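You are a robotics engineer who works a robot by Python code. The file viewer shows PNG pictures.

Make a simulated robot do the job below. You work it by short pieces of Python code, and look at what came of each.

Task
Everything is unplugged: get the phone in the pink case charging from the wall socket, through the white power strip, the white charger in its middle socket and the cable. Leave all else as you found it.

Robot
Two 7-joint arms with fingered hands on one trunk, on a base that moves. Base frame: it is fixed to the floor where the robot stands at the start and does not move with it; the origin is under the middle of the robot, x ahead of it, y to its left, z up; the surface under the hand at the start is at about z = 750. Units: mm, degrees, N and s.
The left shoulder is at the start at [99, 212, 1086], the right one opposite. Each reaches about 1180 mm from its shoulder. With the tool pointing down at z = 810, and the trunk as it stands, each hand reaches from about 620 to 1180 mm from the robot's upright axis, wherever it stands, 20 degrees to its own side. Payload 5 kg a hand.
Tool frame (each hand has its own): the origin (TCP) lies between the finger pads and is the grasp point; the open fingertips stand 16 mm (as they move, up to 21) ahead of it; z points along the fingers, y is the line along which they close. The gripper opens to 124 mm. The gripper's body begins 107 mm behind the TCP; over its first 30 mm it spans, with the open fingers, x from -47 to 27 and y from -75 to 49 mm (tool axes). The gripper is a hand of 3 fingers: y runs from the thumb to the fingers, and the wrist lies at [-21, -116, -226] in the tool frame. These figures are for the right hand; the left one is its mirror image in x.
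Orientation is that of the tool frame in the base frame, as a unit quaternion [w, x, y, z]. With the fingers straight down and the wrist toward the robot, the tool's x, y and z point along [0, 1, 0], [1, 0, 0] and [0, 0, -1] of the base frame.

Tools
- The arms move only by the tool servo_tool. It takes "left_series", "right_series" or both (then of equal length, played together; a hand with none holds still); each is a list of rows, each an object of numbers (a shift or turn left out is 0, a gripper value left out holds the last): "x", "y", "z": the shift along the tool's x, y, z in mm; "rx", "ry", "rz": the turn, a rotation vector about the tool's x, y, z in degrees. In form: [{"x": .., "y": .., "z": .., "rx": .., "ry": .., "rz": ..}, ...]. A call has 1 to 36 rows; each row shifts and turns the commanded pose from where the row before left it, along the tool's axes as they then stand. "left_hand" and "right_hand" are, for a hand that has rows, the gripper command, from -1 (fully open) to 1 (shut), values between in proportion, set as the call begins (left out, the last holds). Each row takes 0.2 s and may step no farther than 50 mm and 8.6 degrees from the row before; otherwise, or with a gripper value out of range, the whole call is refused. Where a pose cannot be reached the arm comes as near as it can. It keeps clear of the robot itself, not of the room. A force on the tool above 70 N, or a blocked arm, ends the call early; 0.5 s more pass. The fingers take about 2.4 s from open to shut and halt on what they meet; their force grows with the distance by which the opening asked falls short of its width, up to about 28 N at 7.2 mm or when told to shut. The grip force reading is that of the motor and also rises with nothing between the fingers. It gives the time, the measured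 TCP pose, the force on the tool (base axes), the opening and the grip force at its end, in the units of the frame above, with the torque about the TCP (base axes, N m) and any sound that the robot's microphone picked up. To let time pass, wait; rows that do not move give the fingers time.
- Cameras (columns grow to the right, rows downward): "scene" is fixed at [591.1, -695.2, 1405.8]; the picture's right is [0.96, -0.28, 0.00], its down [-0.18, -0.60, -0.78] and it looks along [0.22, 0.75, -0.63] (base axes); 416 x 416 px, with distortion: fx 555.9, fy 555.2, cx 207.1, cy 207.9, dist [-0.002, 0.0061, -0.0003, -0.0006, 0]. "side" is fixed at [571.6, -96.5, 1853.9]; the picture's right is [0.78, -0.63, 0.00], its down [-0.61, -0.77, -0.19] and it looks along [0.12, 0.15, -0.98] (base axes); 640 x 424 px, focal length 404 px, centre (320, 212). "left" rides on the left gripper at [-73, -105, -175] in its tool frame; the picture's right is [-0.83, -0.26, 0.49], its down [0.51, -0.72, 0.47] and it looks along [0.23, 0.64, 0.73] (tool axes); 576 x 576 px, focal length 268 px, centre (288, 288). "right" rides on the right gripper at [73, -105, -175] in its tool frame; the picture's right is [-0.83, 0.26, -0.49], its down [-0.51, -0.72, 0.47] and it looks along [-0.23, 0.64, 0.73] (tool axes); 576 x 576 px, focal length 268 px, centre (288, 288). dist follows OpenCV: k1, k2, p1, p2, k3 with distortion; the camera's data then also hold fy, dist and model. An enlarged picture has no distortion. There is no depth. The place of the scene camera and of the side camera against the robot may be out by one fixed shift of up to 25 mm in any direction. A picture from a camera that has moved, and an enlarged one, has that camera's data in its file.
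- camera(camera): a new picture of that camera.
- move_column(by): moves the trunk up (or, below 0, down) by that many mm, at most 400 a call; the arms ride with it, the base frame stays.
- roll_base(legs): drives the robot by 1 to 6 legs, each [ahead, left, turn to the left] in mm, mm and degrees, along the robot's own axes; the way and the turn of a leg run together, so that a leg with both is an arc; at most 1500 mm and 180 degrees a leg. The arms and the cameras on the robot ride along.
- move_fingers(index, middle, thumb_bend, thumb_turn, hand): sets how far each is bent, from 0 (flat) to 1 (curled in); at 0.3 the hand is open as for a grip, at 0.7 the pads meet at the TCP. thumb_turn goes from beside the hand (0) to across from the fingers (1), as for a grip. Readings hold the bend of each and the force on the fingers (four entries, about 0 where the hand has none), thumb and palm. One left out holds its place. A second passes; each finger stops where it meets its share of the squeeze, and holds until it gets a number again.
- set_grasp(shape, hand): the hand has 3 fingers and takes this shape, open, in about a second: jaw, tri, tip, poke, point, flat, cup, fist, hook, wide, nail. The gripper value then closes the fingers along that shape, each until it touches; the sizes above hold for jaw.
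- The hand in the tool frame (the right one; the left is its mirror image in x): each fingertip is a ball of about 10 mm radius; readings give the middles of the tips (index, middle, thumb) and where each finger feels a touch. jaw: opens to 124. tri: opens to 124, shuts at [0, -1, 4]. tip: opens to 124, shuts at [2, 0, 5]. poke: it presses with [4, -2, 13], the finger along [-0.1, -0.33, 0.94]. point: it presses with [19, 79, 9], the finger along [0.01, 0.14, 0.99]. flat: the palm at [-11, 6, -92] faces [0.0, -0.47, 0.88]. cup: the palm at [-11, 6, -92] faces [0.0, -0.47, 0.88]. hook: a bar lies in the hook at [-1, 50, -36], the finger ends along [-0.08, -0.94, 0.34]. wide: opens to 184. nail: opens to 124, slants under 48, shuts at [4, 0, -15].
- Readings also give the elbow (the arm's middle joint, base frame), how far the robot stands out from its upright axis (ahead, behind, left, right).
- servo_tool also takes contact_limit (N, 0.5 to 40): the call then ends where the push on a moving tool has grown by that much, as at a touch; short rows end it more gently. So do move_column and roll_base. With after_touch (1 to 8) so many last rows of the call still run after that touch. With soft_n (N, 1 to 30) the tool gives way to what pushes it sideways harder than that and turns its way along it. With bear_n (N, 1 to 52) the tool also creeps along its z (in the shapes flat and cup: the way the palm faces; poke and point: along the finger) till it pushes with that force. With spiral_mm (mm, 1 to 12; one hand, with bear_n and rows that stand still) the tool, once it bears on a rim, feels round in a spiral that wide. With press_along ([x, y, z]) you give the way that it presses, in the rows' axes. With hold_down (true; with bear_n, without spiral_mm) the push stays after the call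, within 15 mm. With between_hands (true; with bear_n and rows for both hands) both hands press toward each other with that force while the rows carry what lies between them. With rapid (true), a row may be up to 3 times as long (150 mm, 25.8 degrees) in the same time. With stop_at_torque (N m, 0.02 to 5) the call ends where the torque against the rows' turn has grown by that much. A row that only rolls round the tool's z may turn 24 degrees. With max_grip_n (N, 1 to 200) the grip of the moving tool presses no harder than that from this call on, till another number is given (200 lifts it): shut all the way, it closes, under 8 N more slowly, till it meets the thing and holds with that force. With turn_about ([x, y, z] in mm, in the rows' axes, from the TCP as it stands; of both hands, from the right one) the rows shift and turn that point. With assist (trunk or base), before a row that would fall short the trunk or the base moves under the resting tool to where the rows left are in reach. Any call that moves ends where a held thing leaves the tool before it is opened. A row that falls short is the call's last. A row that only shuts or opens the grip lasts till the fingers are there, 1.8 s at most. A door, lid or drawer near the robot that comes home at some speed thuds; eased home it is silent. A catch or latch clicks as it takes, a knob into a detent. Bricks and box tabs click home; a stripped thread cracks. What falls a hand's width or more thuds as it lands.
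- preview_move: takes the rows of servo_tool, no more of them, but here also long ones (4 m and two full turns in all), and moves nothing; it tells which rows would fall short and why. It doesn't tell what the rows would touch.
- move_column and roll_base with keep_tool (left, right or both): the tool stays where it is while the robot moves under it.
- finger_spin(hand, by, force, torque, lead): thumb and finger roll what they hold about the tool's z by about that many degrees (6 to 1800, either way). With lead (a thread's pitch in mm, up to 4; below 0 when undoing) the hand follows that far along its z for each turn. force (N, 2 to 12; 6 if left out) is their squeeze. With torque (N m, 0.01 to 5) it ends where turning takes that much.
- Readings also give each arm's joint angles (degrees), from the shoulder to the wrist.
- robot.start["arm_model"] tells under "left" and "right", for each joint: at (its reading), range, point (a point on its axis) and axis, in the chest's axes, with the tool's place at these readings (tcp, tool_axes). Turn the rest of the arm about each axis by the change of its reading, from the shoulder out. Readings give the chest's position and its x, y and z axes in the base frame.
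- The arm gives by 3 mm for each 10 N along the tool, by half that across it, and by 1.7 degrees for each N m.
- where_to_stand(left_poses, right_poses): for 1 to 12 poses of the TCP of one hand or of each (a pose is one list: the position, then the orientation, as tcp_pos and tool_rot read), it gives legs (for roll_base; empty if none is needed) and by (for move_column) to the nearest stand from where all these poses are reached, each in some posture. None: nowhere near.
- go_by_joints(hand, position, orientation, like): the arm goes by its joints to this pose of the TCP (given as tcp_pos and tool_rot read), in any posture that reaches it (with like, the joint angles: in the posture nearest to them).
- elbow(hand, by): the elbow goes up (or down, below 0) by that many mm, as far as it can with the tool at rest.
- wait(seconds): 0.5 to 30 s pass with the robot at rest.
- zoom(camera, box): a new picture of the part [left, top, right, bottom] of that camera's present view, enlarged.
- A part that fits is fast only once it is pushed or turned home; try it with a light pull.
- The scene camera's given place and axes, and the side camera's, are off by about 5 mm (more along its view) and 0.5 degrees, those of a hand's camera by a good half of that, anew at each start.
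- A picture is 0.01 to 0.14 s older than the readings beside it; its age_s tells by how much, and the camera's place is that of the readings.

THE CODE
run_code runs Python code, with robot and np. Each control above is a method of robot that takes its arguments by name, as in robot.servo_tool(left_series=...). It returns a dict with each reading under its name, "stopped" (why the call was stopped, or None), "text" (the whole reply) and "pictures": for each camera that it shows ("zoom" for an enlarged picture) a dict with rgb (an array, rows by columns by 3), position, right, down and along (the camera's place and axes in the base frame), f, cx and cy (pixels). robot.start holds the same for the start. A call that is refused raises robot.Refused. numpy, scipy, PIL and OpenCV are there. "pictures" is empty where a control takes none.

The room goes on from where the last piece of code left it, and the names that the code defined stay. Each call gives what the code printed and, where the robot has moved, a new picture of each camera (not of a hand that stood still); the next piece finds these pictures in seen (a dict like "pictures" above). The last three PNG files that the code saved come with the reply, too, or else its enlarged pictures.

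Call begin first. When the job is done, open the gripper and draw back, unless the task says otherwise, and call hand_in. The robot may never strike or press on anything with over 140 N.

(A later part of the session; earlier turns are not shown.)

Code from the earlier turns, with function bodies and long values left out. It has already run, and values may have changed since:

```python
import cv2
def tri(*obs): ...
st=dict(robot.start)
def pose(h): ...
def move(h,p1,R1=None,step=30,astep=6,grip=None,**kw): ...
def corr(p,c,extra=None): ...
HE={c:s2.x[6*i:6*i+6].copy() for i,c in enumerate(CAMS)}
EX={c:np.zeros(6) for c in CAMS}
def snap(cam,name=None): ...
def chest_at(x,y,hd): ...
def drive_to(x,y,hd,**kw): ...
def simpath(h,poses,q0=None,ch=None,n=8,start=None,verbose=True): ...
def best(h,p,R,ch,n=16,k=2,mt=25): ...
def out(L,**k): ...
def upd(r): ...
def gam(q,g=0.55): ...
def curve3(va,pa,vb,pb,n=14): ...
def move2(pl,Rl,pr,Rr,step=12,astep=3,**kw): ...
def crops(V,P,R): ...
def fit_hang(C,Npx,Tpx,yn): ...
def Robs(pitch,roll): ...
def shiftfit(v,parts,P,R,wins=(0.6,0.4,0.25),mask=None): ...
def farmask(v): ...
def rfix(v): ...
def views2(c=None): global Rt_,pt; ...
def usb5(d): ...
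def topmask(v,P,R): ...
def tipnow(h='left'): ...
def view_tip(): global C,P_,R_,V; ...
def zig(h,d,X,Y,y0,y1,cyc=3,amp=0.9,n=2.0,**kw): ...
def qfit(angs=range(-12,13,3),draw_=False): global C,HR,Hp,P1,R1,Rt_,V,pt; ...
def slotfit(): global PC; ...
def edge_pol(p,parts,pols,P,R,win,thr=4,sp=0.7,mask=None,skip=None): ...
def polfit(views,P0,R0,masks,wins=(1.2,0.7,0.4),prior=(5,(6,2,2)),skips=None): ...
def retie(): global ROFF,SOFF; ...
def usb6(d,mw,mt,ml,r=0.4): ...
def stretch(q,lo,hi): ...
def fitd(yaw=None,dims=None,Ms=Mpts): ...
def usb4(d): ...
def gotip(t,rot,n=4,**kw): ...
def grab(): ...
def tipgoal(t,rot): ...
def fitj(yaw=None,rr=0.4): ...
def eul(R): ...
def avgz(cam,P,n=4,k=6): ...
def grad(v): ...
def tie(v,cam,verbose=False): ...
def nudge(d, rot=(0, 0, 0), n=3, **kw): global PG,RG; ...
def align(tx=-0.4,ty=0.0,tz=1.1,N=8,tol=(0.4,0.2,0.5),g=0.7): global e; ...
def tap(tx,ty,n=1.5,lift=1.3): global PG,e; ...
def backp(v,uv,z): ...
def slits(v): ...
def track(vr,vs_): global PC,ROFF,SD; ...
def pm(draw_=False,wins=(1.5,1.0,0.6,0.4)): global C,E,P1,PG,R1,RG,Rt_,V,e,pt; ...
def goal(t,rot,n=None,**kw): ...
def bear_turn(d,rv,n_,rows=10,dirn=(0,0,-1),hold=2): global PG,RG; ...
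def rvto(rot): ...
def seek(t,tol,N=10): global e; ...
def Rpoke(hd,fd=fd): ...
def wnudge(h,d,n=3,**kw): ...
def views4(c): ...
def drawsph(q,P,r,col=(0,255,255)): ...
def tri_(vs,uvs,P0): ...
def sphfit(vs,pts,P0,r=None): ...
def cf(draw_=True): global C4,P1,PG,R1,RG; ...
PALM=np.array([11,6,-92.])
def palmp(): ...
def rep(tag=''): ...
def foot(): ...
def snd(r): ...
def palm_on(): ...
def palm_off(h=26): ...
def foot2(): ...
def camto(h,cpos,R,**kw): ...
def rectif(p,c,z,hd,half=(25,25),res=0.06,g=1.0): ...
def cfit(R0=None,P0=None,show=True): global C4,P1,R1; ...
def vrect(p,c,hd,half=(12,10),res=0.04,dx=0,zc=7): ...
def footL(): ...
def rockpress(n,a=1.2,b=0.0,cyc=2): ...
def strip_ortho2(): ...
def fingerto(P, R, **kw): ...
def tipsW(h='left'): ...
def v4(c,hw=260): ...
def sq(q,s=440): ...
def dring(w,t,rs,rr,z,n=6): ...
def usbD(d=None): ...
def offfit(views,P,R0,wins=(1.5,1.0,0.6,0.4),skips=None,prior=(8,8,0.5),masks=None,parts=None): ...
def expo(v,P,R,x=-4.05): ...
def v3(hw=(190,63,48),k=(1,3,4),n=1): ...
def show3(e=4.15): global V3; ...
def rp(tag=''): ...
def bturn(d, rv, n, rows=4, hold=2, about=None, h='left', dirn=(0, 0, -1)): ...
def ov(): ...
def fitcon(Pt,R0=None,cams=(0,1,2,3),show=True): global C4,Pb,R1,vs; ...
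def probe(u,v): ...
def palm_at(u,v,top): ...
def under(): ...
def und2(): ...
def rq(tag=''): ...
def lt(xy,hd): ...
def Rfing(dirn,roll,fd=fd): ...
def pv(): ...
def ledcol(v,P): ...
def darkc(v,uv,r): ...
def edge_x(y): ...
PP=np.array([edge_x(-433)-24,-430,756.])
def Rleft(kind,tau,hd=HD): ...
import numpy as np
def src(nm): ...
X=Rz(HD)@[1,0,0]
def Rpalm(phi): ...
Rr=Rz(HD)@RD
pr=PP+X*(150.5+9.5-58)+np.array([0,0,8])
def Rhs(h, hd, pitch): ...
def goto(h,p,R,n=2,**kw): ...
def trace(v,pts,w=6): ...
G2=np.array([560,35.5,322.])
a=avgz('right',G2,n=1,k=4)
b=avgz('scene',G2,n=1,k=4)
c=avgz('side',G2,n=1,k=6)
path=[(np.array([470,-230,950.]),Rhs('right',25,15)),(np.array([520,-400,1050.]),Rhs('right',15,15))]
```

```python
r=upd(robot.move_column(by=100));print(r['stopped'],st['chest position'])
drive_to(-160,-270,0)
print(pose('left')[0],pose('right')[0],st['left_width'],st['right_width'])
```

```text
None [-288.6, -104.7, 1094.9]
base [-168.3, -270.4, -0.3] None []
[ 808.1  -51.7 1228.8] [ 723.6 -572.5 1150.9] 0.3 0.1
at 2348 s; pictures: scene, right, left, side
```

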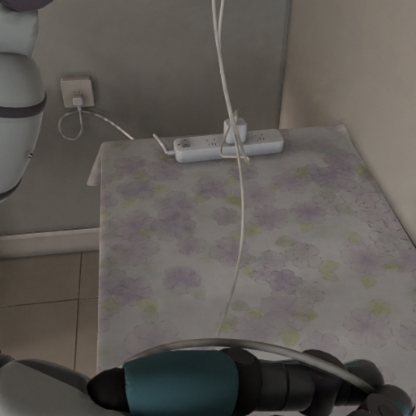

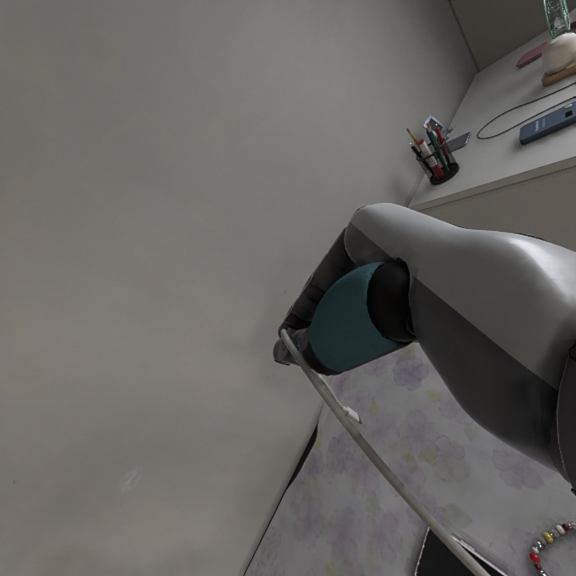

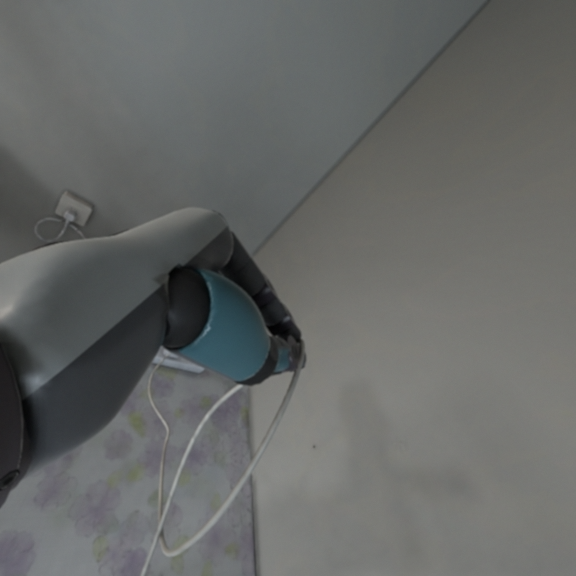

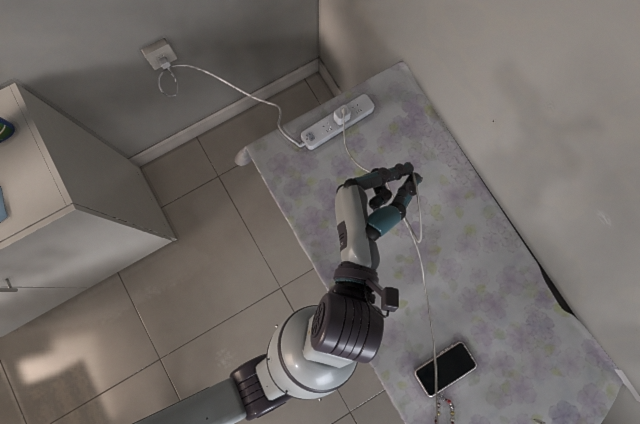

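```python
Rr_=pose('right')[1]
q=simpath('right',[(np.array([740,-400,1130.]),Rhs('right',15,15))])
q=simpath('left',[(np.array([950,-30,1000.]),Rhs('left',0,30)),(np.array([990,-40,860.]),Rhs('left',0,45))])
move2(np.array([950,-30,1000.]),Rhs('left',0,30),np.array([740,-400,1130.]),Rhs('right',15,15))
move('left',np.array([990,-40,860.]),Rhs('left',0,45),step=10)
print(pose('left')[0],pose('right')[0],st['left_width'],st['right_width'])
```

```text
[ 740. -400. 1130.] [ 82.  -9. -11. 111. -36. -84.  96.] {'cab': 826, 'items': 832, 'table': 166, 'wallL': 1146} [ 294. -403.  777.]
[ 950.  -30. 1000.] [ 96. -10.   6.  65. -52. -69. 105.] {'cab': 558, 'items': 528, 'table': 159, 'wallL': 907} [ 359. -147.  875.]
[990. -40. 860.] [102.  -9.   7.  40. -53. -68. 111.] {'cab': 557, 'items': 525, 'table': 138, 'wallL': 902} [ 381. -132.  920.]
err [-0.5  0.2  1.9] [-1.4 -0.1  1.3] {'cab': 467, 'items': 470, 'table': 172, 'wallL': 819} {'cab': 892, 'items': 878, 'table': 143, 'wallL': 1146}
MISS left 3.1 0.5
[990.7 -41.1 857.2] [ 738.9 -400.  1131.2] 0.3 0.1
at 2359 s; pictures: scene, right, left, side
```

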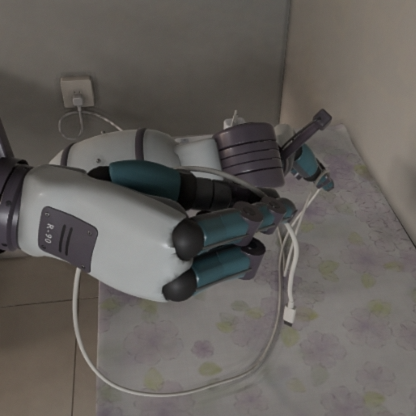

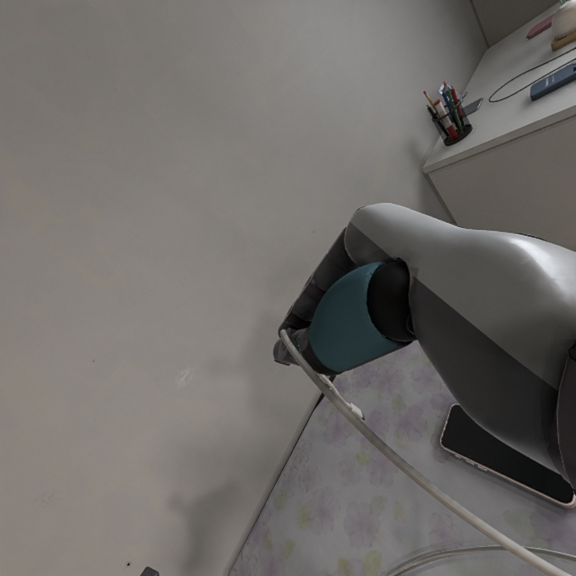

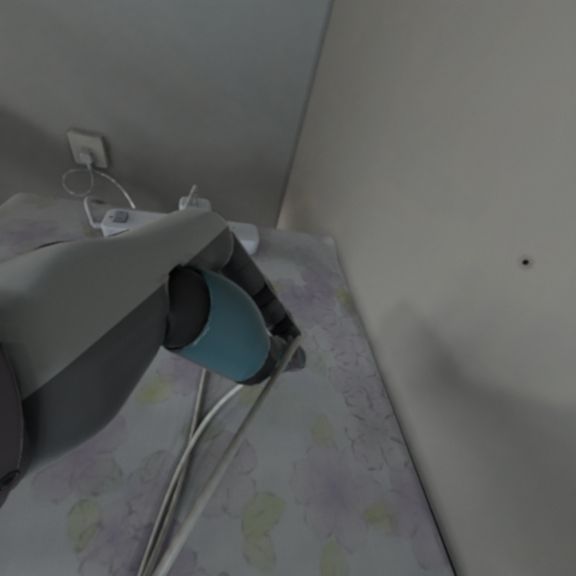

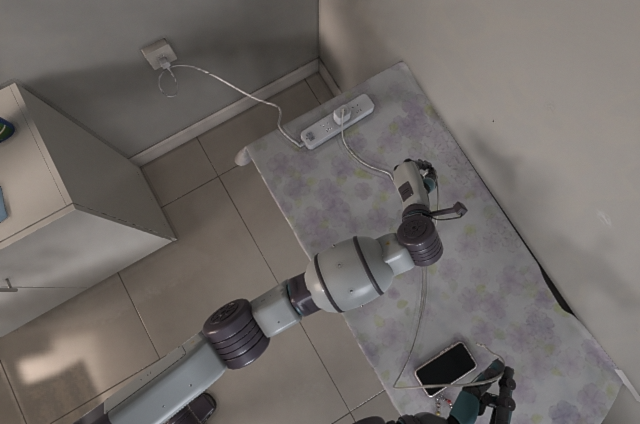

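```python
move('left',np.array([990,-40,825.]),Rhs('left',0,60),step=8)
r=upd(robot.servo_tool(left_series=[{}]*5,left_hand=0.4))
p_,R_=pose('left');move('left',p_-R_@[0,0,130],R_,step=10);print(st['left_ft_force'],st['left_joint angles'])
```

```text
MISS left 9.2 2.9
[0.6, -0.1, 0.2] [104.3, 3.6, -21.6, 54.7, -20.6, -96.9, 104.2]
at 2365 s; pictures: scene, left, side
```

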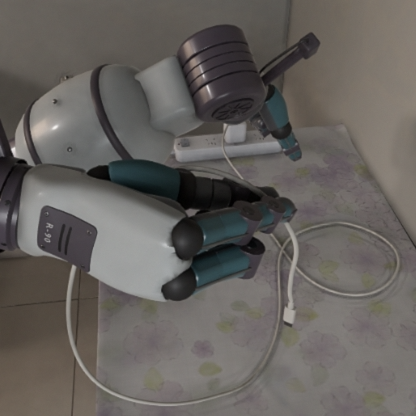

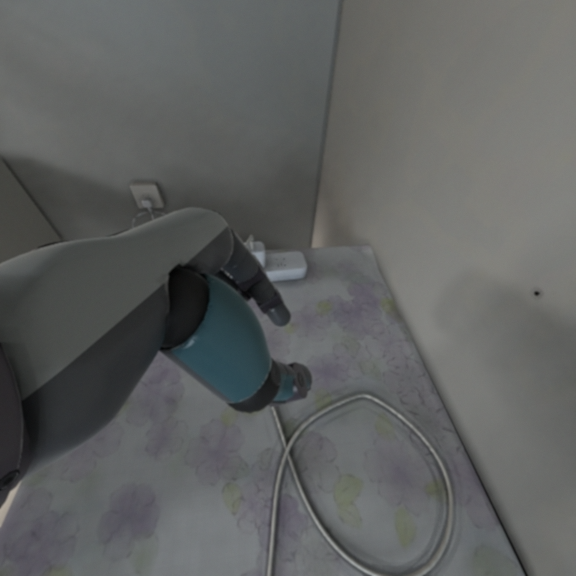

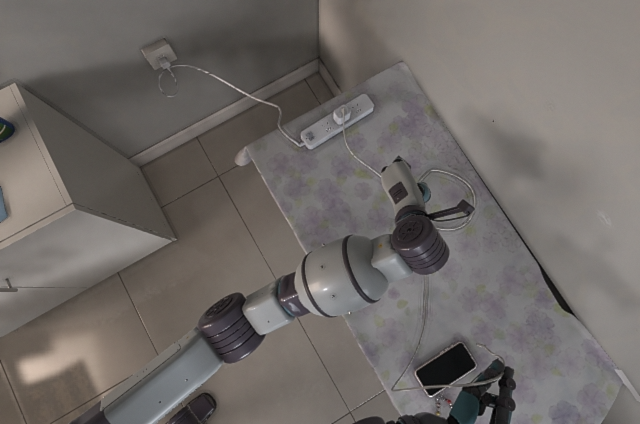

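```python
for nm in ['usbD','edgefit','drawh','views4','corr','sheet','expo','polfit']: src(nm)
vr=corr(snap('right'),HE['right'],EX['right']);vs=corr(snap('scene'),HE['scene'],EX['scene']);vd=corr(snap('side'),HE['side'],EX['side'])
B0,e=tri((vr,352,412),(vs,289,315));print(B0,e)
C=[avgz(c,B0,n=3,k=8) for c in ('right','scene','side')]
out([c['rgb'] for c in C],ncol=3)
```

```text
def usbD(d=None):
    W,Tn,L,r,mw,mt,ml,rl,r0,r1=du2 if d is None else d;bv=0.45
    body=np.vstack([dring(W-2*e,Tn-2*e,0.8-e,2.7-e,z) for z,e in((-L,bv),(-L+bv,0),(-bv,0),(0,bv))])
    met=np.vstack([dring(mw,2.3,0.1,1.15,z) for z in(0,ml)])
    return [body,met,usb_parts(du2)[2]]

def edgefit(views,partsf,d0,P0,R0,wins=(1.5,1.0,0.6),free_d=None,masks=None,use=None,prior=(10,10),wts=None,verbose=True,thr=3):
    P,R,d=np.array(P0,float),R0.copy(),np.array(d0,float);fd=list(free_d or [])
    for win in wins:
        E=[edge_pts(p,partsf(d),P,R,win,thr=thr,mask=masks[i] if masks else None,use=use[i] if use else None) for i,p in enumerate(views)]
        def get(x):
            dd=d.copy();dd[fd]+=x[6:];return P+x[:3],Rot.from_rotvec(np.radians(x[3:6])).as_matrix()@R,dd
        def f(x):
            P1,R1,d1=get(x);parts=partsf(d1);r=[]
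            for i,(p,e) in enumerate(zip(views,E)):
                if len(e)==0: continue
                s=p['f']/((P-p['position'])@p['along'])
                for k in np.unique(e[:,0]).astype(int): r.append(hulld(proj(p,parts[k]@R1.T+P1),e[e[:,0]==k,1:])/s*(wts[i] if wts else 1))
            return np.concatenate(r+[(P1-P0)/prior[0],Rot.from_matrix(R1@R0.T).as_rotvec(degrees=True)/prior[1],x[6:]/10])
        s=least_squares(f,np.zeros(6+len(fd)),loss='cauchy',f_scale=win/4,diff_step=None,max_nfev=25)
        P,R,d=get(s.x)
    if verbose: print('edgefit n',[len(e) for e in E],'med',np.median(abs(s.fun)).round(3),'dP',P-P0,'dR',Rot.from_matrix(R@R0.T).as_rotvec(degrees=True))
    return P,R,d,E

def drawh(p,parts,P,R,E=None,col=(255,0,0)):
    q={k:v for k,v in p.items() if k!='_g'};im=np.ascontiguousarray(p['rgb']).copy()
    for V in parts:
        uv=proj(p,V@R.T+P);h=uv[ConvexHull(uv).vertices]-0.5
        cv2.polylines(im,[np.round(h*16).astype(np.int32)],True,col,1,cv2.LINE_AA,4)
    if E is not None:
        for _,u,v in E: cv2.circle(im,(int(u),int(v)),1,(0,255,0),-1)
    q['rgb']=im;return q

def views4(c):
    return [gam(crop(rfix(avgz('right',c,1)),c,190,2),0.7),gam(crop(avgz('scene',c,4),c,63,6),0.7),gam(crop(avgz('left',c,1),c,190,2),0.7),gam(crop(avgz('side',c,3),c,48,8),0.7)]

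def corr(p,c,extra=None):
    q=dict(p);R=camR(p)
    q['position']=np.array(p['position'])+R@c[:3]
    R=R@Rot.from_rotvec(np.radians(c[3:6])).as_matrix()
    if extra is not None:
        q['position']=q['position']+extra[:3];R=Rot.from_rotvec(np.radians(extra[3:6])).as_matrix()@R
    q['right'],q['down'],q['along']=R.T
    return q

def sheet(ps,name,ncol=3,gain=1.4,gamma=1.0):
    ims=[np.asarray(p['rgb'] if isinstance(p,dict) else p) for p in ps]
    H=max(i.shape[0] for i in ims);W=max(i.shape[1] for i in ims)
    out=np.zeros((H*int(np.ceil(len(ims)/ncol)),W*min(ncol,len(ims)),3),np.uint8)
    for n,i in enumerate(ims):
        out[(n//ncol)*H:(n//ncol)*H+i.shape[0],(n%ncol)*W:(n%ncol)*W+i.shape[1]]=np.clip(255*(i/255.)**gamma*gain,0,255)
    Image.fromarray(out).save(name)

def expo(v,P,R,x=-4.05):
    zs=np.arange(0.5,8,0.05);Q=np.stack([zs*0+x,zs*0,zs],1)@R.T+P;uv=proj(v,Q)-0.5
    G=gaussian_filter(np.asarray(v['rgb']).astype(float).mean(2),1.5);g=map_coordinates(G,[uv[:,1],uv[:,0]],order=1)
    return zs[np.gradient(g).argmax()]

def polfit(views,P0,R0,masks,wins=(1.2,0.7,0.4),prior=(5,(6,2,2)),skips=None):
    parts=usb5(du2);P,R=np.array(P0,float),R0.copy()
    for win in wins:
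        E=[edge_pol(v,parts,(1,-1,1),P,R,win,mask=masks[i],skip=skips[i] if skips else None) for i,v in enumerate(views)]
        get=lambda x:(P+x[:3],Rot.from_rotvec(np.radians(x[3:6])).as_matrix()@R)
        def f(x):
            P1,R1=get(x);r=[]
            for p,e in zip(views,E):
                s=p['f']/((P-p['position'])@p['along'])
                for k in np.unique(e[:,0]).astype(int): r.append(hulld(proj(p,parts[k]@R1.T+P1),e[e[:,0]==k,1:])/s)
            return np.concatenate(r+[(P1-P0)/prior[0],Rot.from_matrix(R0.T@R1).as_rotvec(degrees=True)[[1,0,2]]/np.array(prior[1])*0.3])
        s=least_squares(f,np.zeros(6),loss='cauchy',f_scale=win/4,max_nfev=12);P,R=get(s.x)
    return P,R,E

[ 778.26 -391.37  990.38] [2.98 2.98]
at 2365 s; pictures: v286.png
```

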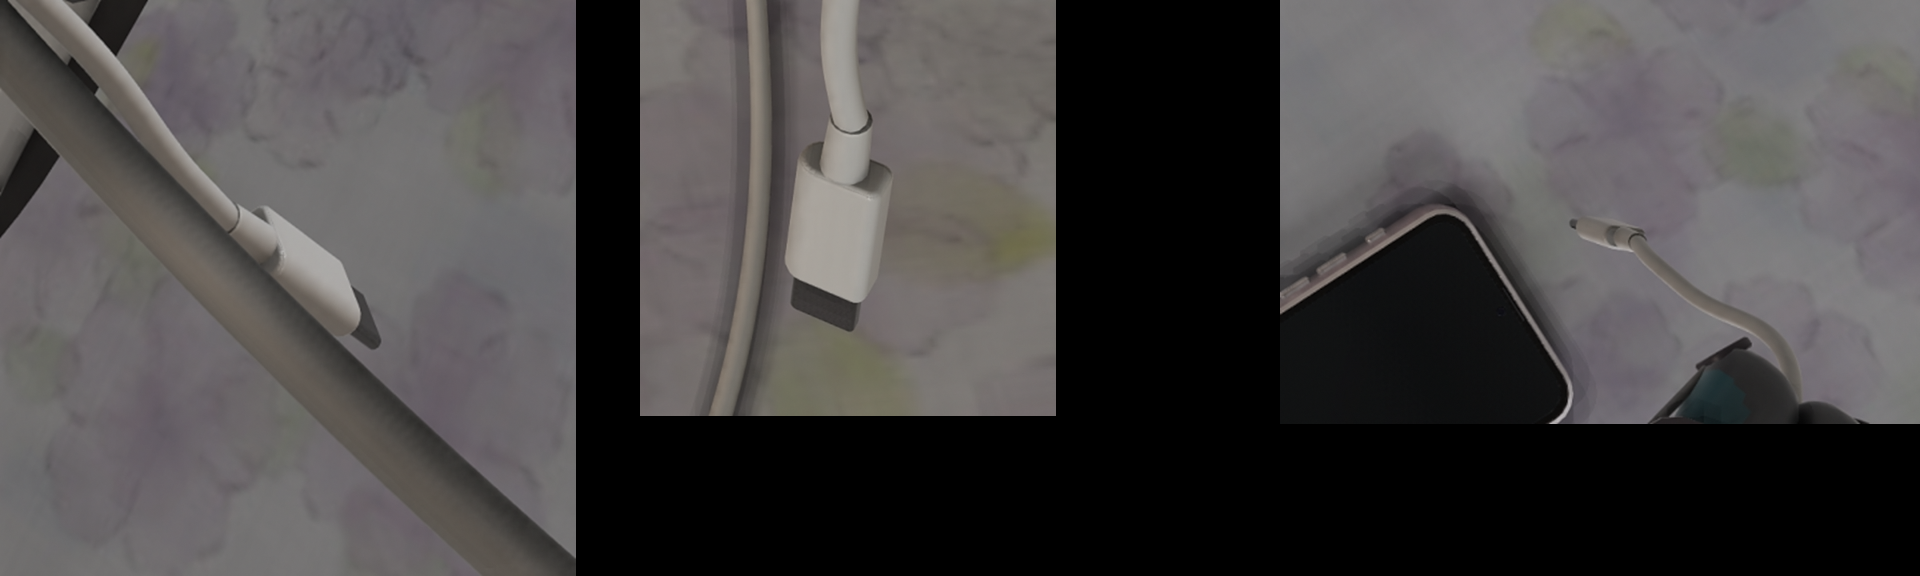

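```python
def big(v,c,half,k,g=0.75):
    u,w=c;im=np.asarray(v['rgb'])[max(0,w-half):w+half,max(0,u-half):u+half]
    return (255*(cv2.resize(im,None,fx=k,fy=k,interpolation=cv2.INTER_CUBIC)/255.)**g).astype(np.uint8)
out([big(C[0],(305,275),105,3),big(C[1],(200,225),112,3),big(C[2],(330,235),52,6)],ncol=3)
P,R=fit_hang(C,[(0,(236,217)),(1,(210,123)),(2,(355,241))],[(0,(372,335)),(1,(185,317)),(2,(291,224))],[0.5,0.8,0])
```

```text
[ 775.88 -394.07 1009.17] [0.25 0.39 0.6 ] [ 775.5  -392.79  974.44] [0.88 0.9  1.35] 34.75581236733111
edgefit n [64, 65, 25] med 0.048 dP [ 0.5  -0.35  0.58] dR [ -0.83  -1.34 -11.51]
[ 776.08 -393.45  983.37] [[-0.73  0.69  0.02]
 [ 0.69  0.72  0.02]
 [ 0.    0.03 -1.  ]]
at 2365 s; pictures: v288.png
```

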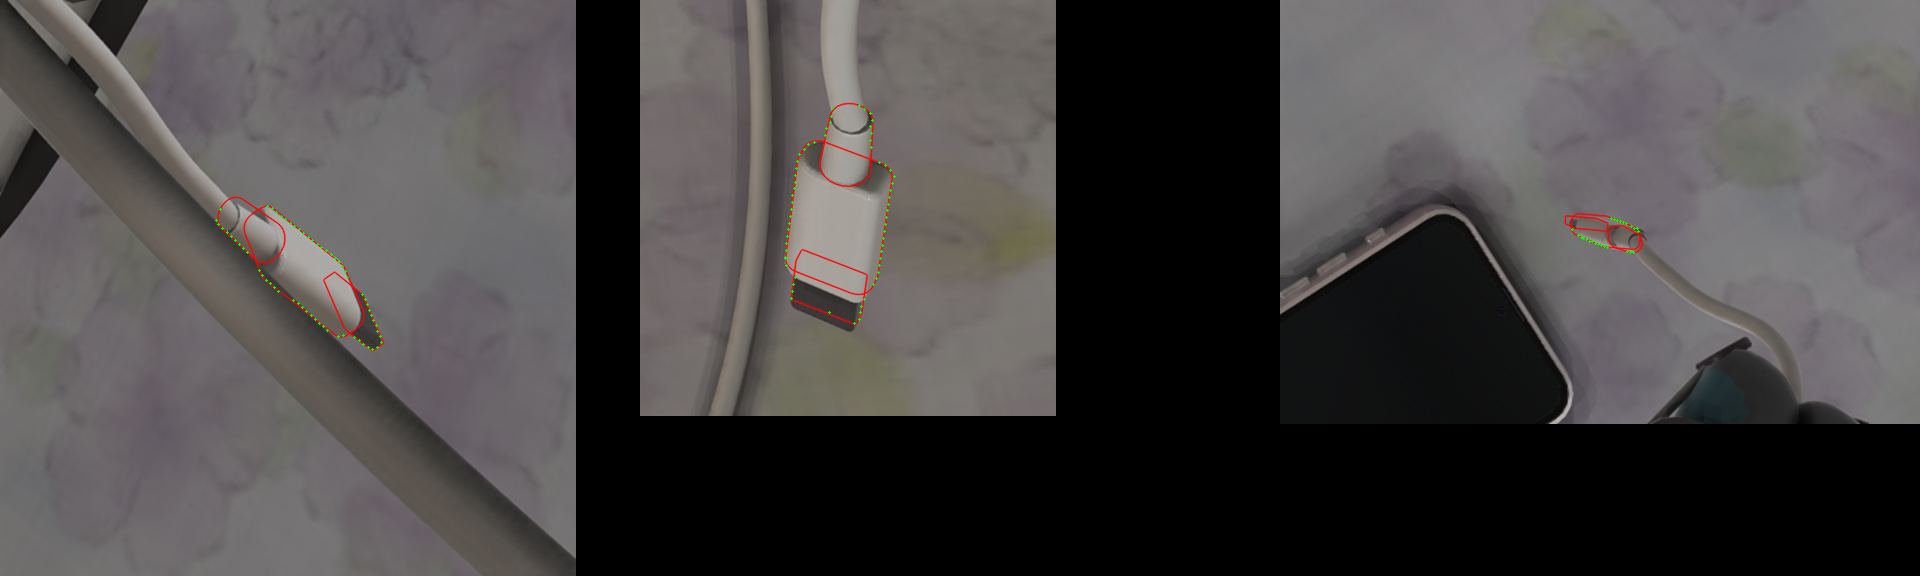

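```python
out([big(C[0],(305,275),100,3),big(C[1],(200,222),105,3),big(C[2],(330,235),50,6)],ncol=3)
```

```text
at 2365 s; pictures: v289.png
```

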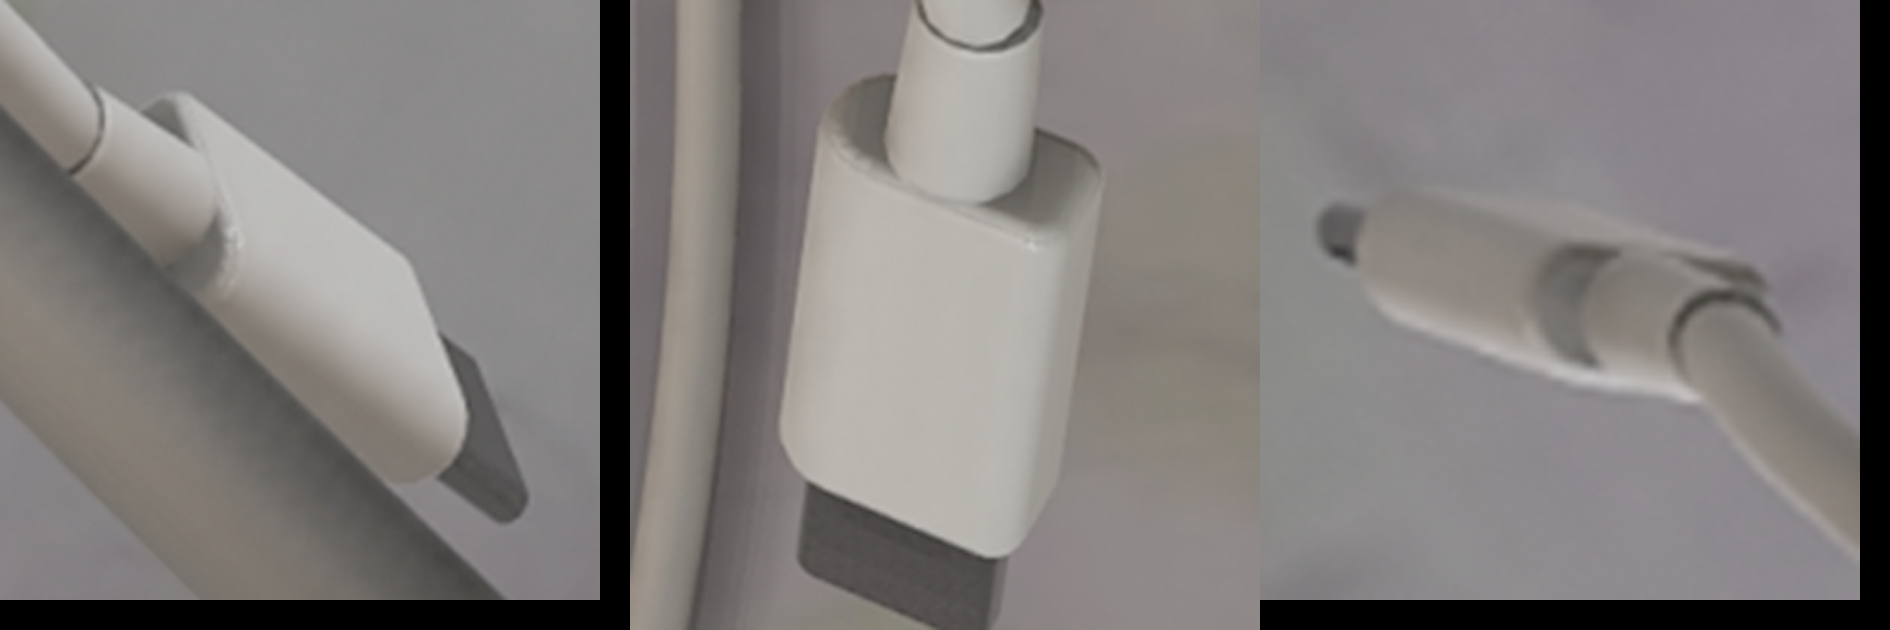

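```python
def RpalmR(phi):  # right palm faces +X ; fingers: phi=0 up, 90 left(+Y), 180 down
    return Rpalm(-phi)
PALMR=PALM*[-1,1,1]
print(st['chest position'],st['trunk travel left (down, up)'])
for b,dz in [((-250,-300,0),0),((-250,-200,0),0),((-200,-300,0),60),((-300,-300,0),60)]:
    c,CA=chest_at(*b);ch=(c+[0,0,dz],CA);print('BASE',b,dz)
    print('  left');ql=best('left',pr,Rr,ch,n=8,k=1)
    for kind,tau in [('down',45),('down',30)]:
        R=Rleft(kind,tau);print('  ',kind,tau);q=best('right',PP-X*18,R,ch,n=10,k=2,mt=5)
    for phi in (45,90,135):
        R=RpalmR(phi);p=PP-X*40-R@PALMR;print('   palm',phi,np.round(p));q=best('right',p,R,ch,n=10,k=1,mt=5)
```

```text
[-83.2, -273.4, 1096.4] [-274.0, 290.0]
BASE (-250, -300, 0) 0
  left
     m 36 [123.  13. -98.  82.  53. -66.  71.] 165 [ 323.  -14. 1056.]
   down 45
     m 23 [ 120.   59. -112.  121.   21.  -30. -114.] 128 [ 123. -907. 1040.]
     m 23 [ 111.   60. -102.  121.   26.  -32. -122.] 128 [ 108. -912. 1009.]
   down 30
     m 23 [ 48.  19.  -3. 116.  54. -80. 149.] 100 [ -20. -666.  648.]
     m 18 [ 135.   57. -129.  116. -145.    9.   49.] 100 [ 136. -900. 1103.]
   palm 45 [ 577. -402.  775.]
     m 2 [ 48.  16. -15.  88. 162. -47. 164.] 53 [ -21. -640.  639.]
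   palm 90 [ 577. -398.  745.]
     m 43 [ 77.  52. -64. 101.   4.  15. -36.] 52 [  76. -868.  852.]
   palm 135 [ 575. -417.  721.]
     m 36 [  63.   33.  -28.  108.   54.  -64. -125.] 63 [  66. -758.  732.]
BASE (-250, -200, 0) 0
  left
     m 23 [106.  -0. -71.  71.  33. -79.  57.] 165 [303. -24. 928.]
   down 45
     m 25 [ 128.   68. -121.  119.   27.  -19. -123.] 128 [  60. -846. 1072.]
     m 22 [ 131.   67. -125.  119.   23.  -18. -118.] 128 [  65. -844. 1082.]
   down 30
     m 19 [ 52.  54. -23. 112.  78. -51. 153.] 100 [ -35. -795.  815.]
     m 17 [ 59.  61. -34. 112.  82. -43. 155.] 100 [ -24. -823.  867.]
   palm 45 [ 577. -402.  775.]
     m 16 [  62.   44.  -48.   86. -148.  -56.  135.] 53 [  29. -729.  769.]
   palm 90 [ 577. -398.  745.]
     m 33 [ 110.   60. -108.   98. -131.  -34.  113.] 52 [ 105. -812.  999.]
   palm 135 [ 575. -417.  721.]
     m 37 [  91.   60.  -70.  107.   76.  -34. -120.] 63 [  77. -812.  940.]
BASE (-200, -300, 0) 60
  left
     m 38 [104.  15. -80.  88.  35. -77.  66.] 165 [341.  -1. 975.]
   down 45
     m 20 [  64.   57.  -56.  124.   29.  -40. -148.] 128 [  53. -901.  905.]
     m 18 [ 125.   56. -129.  124.   -5.  -32.  -88.] 128 [ 193. -894. 1116.]
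   down 30
     m 12 [ 45.  43. -23. 118.  60. -53. 160.] 100 [ -12. -827.  791.]
     m 9 [ 133.   55. -138.  118.  -20.  -13.  -79.] 100 [ 195. -893. 1155.]
   palm 45 [ 577. -402.  775.]
     m 37 [  91.   43. -105.   87. -112.  -78.  105.] 53 [ 203. -815.  924.]
   palm 90 [ 577. -398.  745.]
     m 42 [ 65.  50. -56. 102.  -2.  17. -38.] 52 [  75. -863.  865.]
   palm 135 [ 575. -417.  721.]
     m 32 [ 95.  54. -85. 112.  49. -30. -91.] 63 [ 167. -881.  988.]
BASE (-300, -300, 0) 60
  left
     m 32 [109.   9. -81.  69.  41. -67.  57.] 165 [ 258.  -48. 1005.]
   down 45
     m 32 [ 118.   53. -115.  110.   13.  -24. -106.] 128 [ 112. -875. 1085.]
     m 31 [ 118.   53. -116.  110.   12.  -24. -105.] 128 [ 112. -875. 1086.]
   down 30
     m 35 [ 116.   55. -112.  104. -112.   10.    9.] 100 [  97. -886. 1080.]
     m 32 [ 50.  15.  -3. 104.  52. -76. 140.] 100 [ -53. -637.  704.]
   palm 45 [ 577. -402.  775.]
     m 17 [  70.   32.  -58.   71. -147.  -60.  131.] 53 [  50. -742.  803.]
   palm 90 [ 577. -398.  745.]
     m 4 [ 71.  42. -53.  87. 160. -23. 161.] 52 [  32. -810.  846.]
   palm 135 [ 575. -417.  721.]
     m 47 [  83.   44.  -61.   97.   64.  -40. -118.] 63 [  81. -821.  905.]
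at 2365 s; pictures: none, as the robot has not moved
```

```python
r=upd(robot.roll_base(legs=[[-120,-20,0]],keep_tool='right'));print(r['stopped'],st['robot x, y, heading'],pose('right')[0],pose('left')[0])
r=upd(robot.move_column(by=60));print(r['stopped'],st['chest position'])
pR=np.array([690,-340,1120.]);RR=Rhs('right',58,12)
pL=np.array([720,-170,1090.]);RL=Rhs('left',-85,8)
qr=simpath('right',[(pR,RR)]);ql=simpath('left',[(np.array([760,-20,1080.]),Rhs('left',-45,25)),(pL,RL),(np.array([700,-320,1085.]),RL)])
```

```text
None [-286.7, -293.5, -0.2] [ 739.6 -399.4 1132.4] [799.1 -60.1 943.1]
None [-214.1, -292.8, 1154.3]
[ 690. -340. 1120.] [ 78.  -7.   3.  96.  18. -64.  64.] {'cab': 793, 'items': 799, 'table': 252, 'wallL': 1152} [ 162. -447.  831.]
[ 760.  -20. 1080.] [ 84.   6.   9.  83.  14. -66.  60.] {'cab': 460, 'items': 462, 'table': 281, 'wallL': 750} [196. -30. 872.]
[ 720. -170. 1090.] [ 87.   2.  13.  71.  58. -72.  33.] {'cab': 460, 'items': 460, 'table': 241, 'wallL': 739} [209. -54. 888.]
[ 700. -320. 1085.] [ 83.  -7.   7.  77.  49. -66.  40.] {'cab': 496, 'items': 501, 'table': 232, 'wallL': 765} [ 189. -138.  863.]
at 2370 s; pictures: scene, right, left, side
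```

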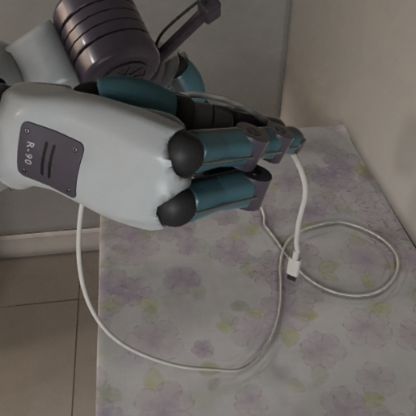

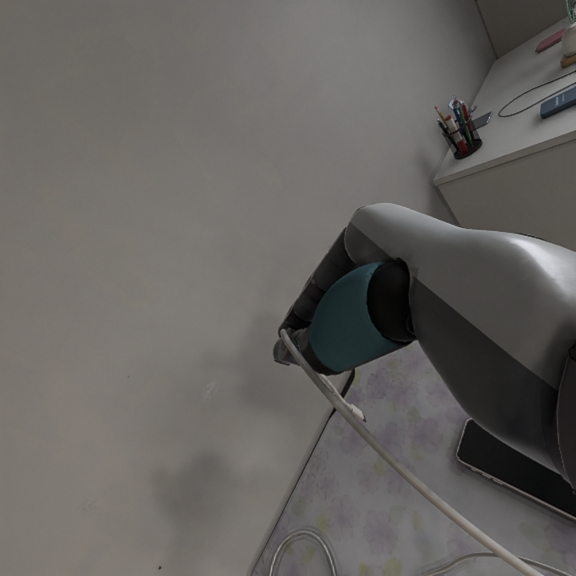

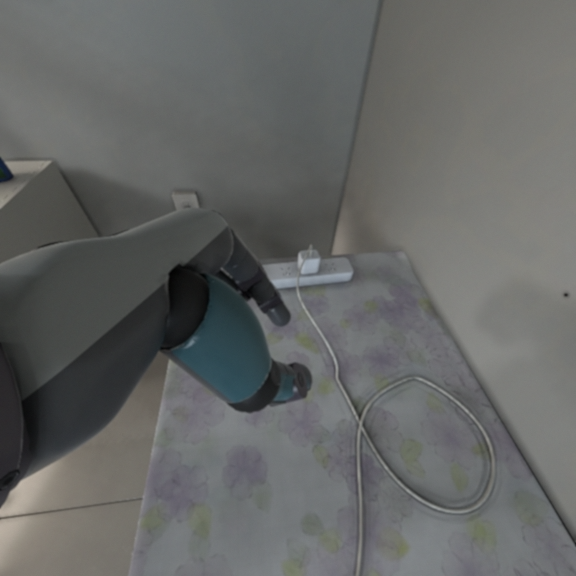

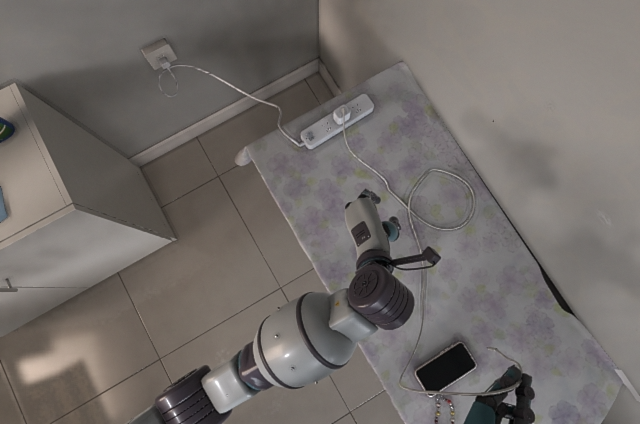

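```python
move('left',np.array([760,-20,1080.]),Rhs('left',-45,25),grip=0.1)
move('right',pR,RR,step=10,astep=3)
move('left',pL,RL,step=20)
robot.wait(seconds=1.5)
print(st['right_width'],st['right_gripper_force'],st['left_width'],st['right_joint angles'],st['left_joint angles'])
```

```text
0.1 11.7 54.7 [81.0, 13.4, -18.5, 95.5, 24.0, -55.5, 89.1] [85.8, 12.1, -1.0, 70.5, 70.7, -62.5, 38.0]
at 2380 s; pictures: scene, right, left, side
```

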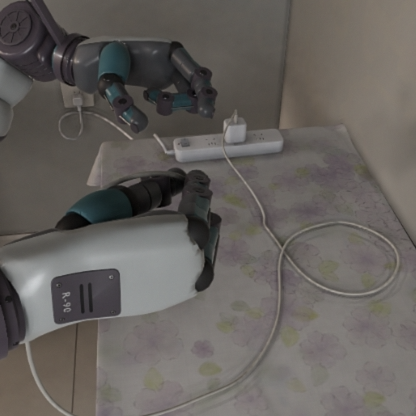

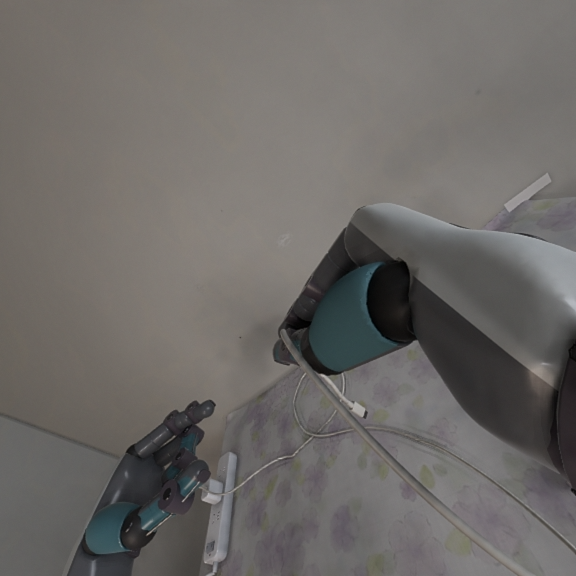

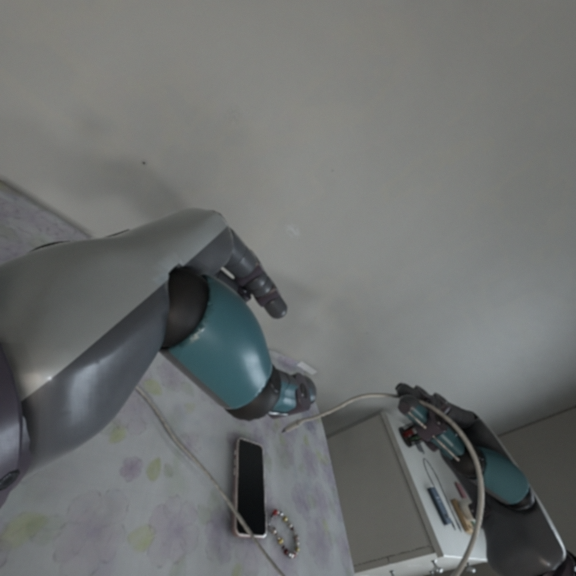

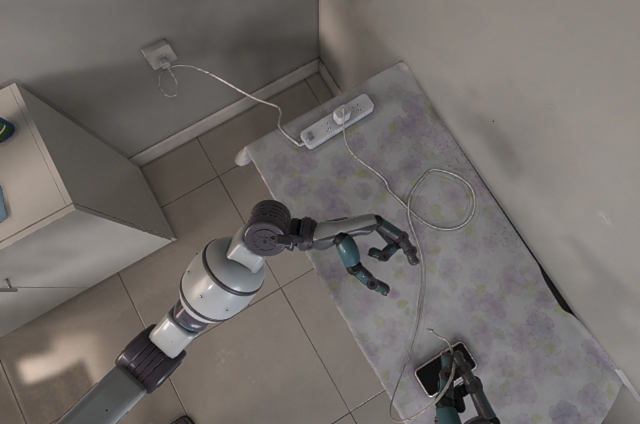

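```python
a=avgz('left',np.array([705,-315,1060.]),n=1,k=3);b=avgz('side',np.array([705,-315,1060.]),n=1,k=8);c=avgz('right',np.array([710,-310,1030.]),n=1,k=4)
out([gam(a,0.8),gam(b,0.8),gam(c,0.8)],ncol=3)
```

```text
at 2380 s; pictures: v290.png
```

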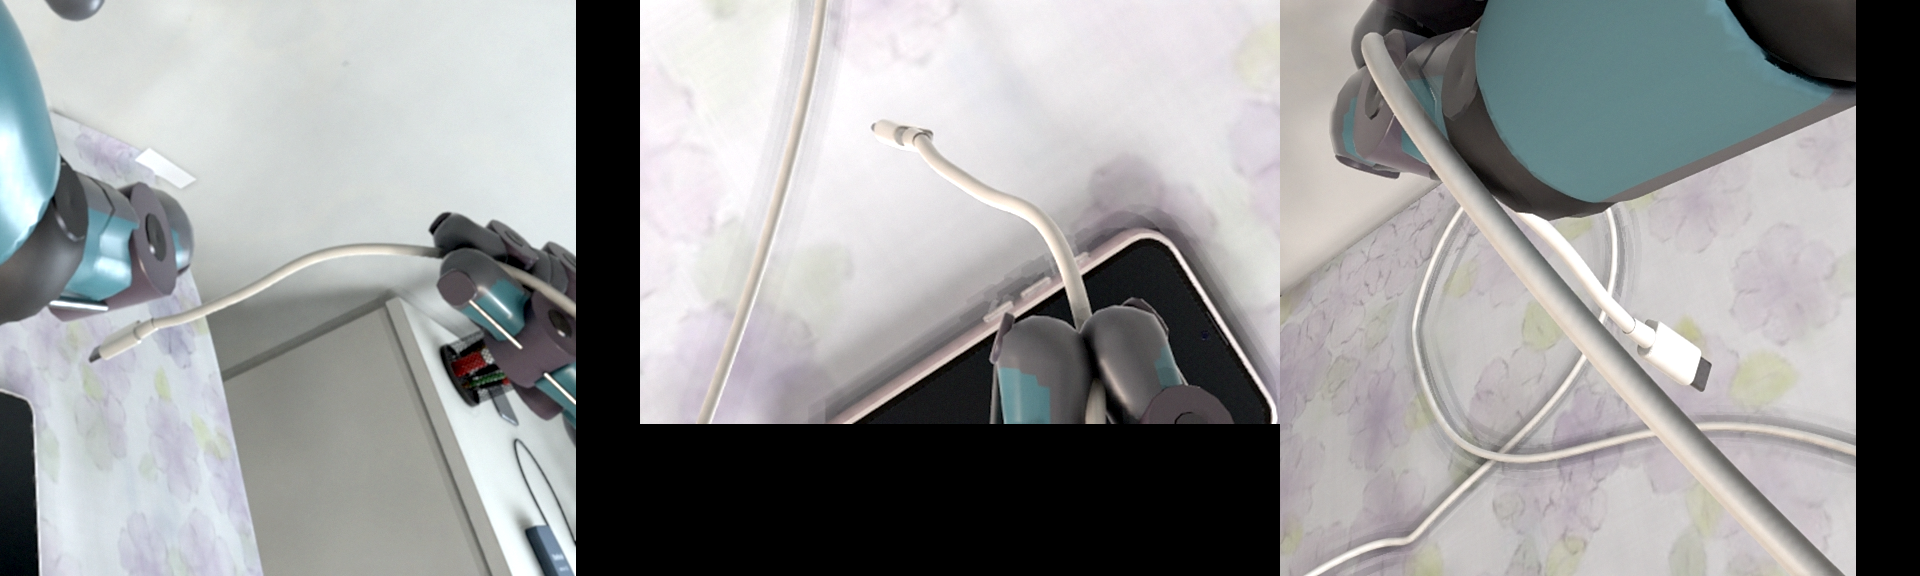

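```python
pa_=trace(a,[(435,253),(400,250),(365,248),(330,253),(300,265),(270,281),(240,296),(200,312),(160,323)],w=10)
pb_=trace(b,[(441,312),(433,282),(420,250),(402,222),(380,206),(350,196),(320,178),(295,157),(283,142)],w=14)
cv_=curve3(a,pa_,b,pb_,n=12);print(np.round(cv_,1))
N_,e=tri((a,152,326),(b,281,139),(c,350,328));print(N_,e)
C=[avgz(k,N_-[0,0,15],n=2,k=8) for k in ('right','left','side')]
out([x['rgb'] for x in C],ncol=3)
```

```text
[[ 700.8 -331.3 1111.     6.7    6. ]
 [ 704.6 -327.7 1106.7    0.1   18. ]
 [ 707.4 -326.9 1097.7    0.1   29. ]
 [ 710.1 -328.2 1086.9    0.1   35. ]
 [ 713.2 -327.3 1076.9    0.    46. ]
 [ 703.  -294.8 1078.7    0.   140. ]
 [ 717.4 -333.4 1051.9    0.    49. ]
 [ 719.3 -339.3 1037.4    0.1   44. ]
 [ 721.3 -344.7 1022.3    0.1   41. ]
 [ 723.6 -349.5 1006.7    0.    40. ]
 [ 726.3 -353.3  990.8    0.    42. ]
 [ 715.  -316.7  999.4    0.   133. ]]
[ 715.16 -308.69 1000.63] [1.44 1.87 0.9 ]
at 2380 s; pictures: v291.png
```

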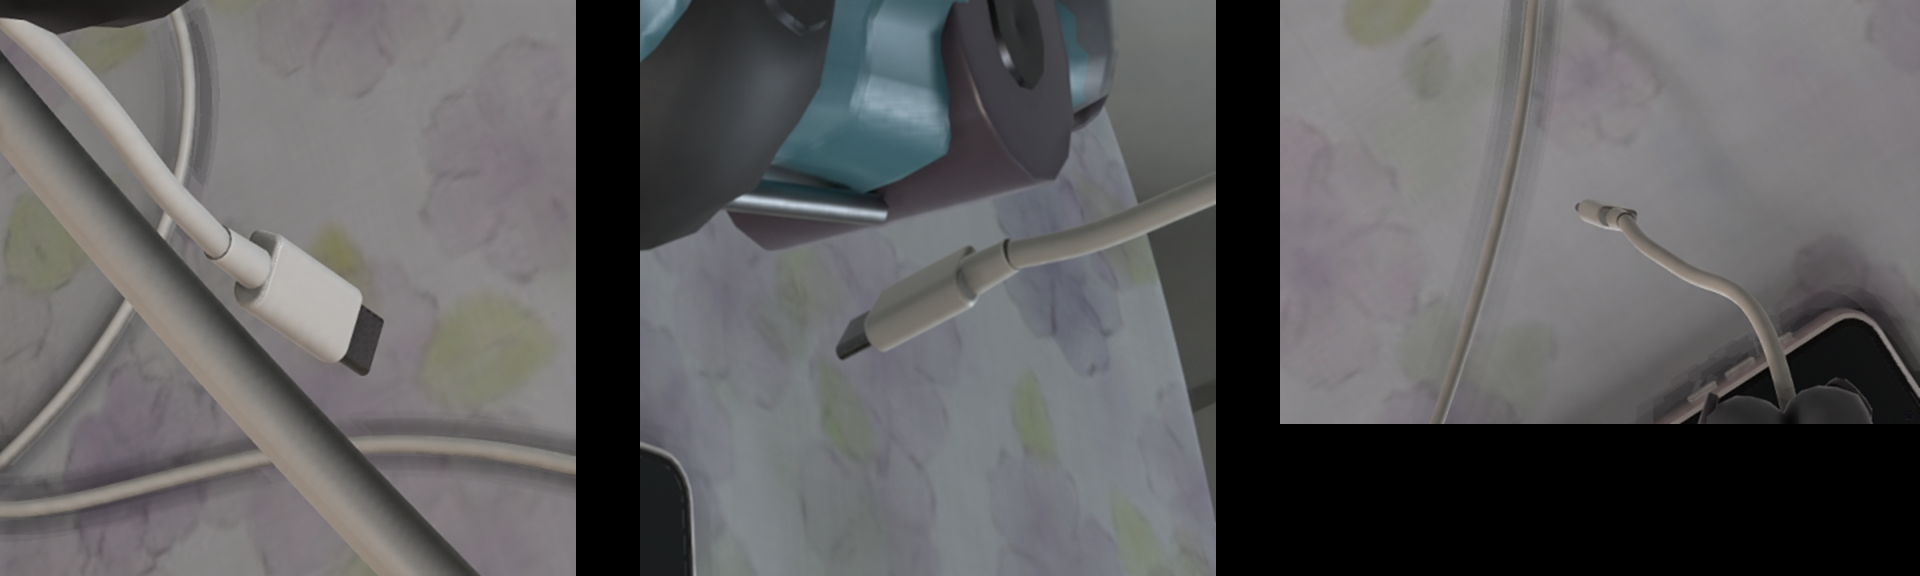

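```python
move('left',np.array([830,-215,1060.]),Rhs('left',-110,8),step=20)
a2=avgz('left',np.array([708,-320,1060.]),n=1,k=3)
out([gam(a2,0.8)])
```

```text
MISS left 47.4 9.4
at 2382 s; pictures: scene, left, side, v292.png
```

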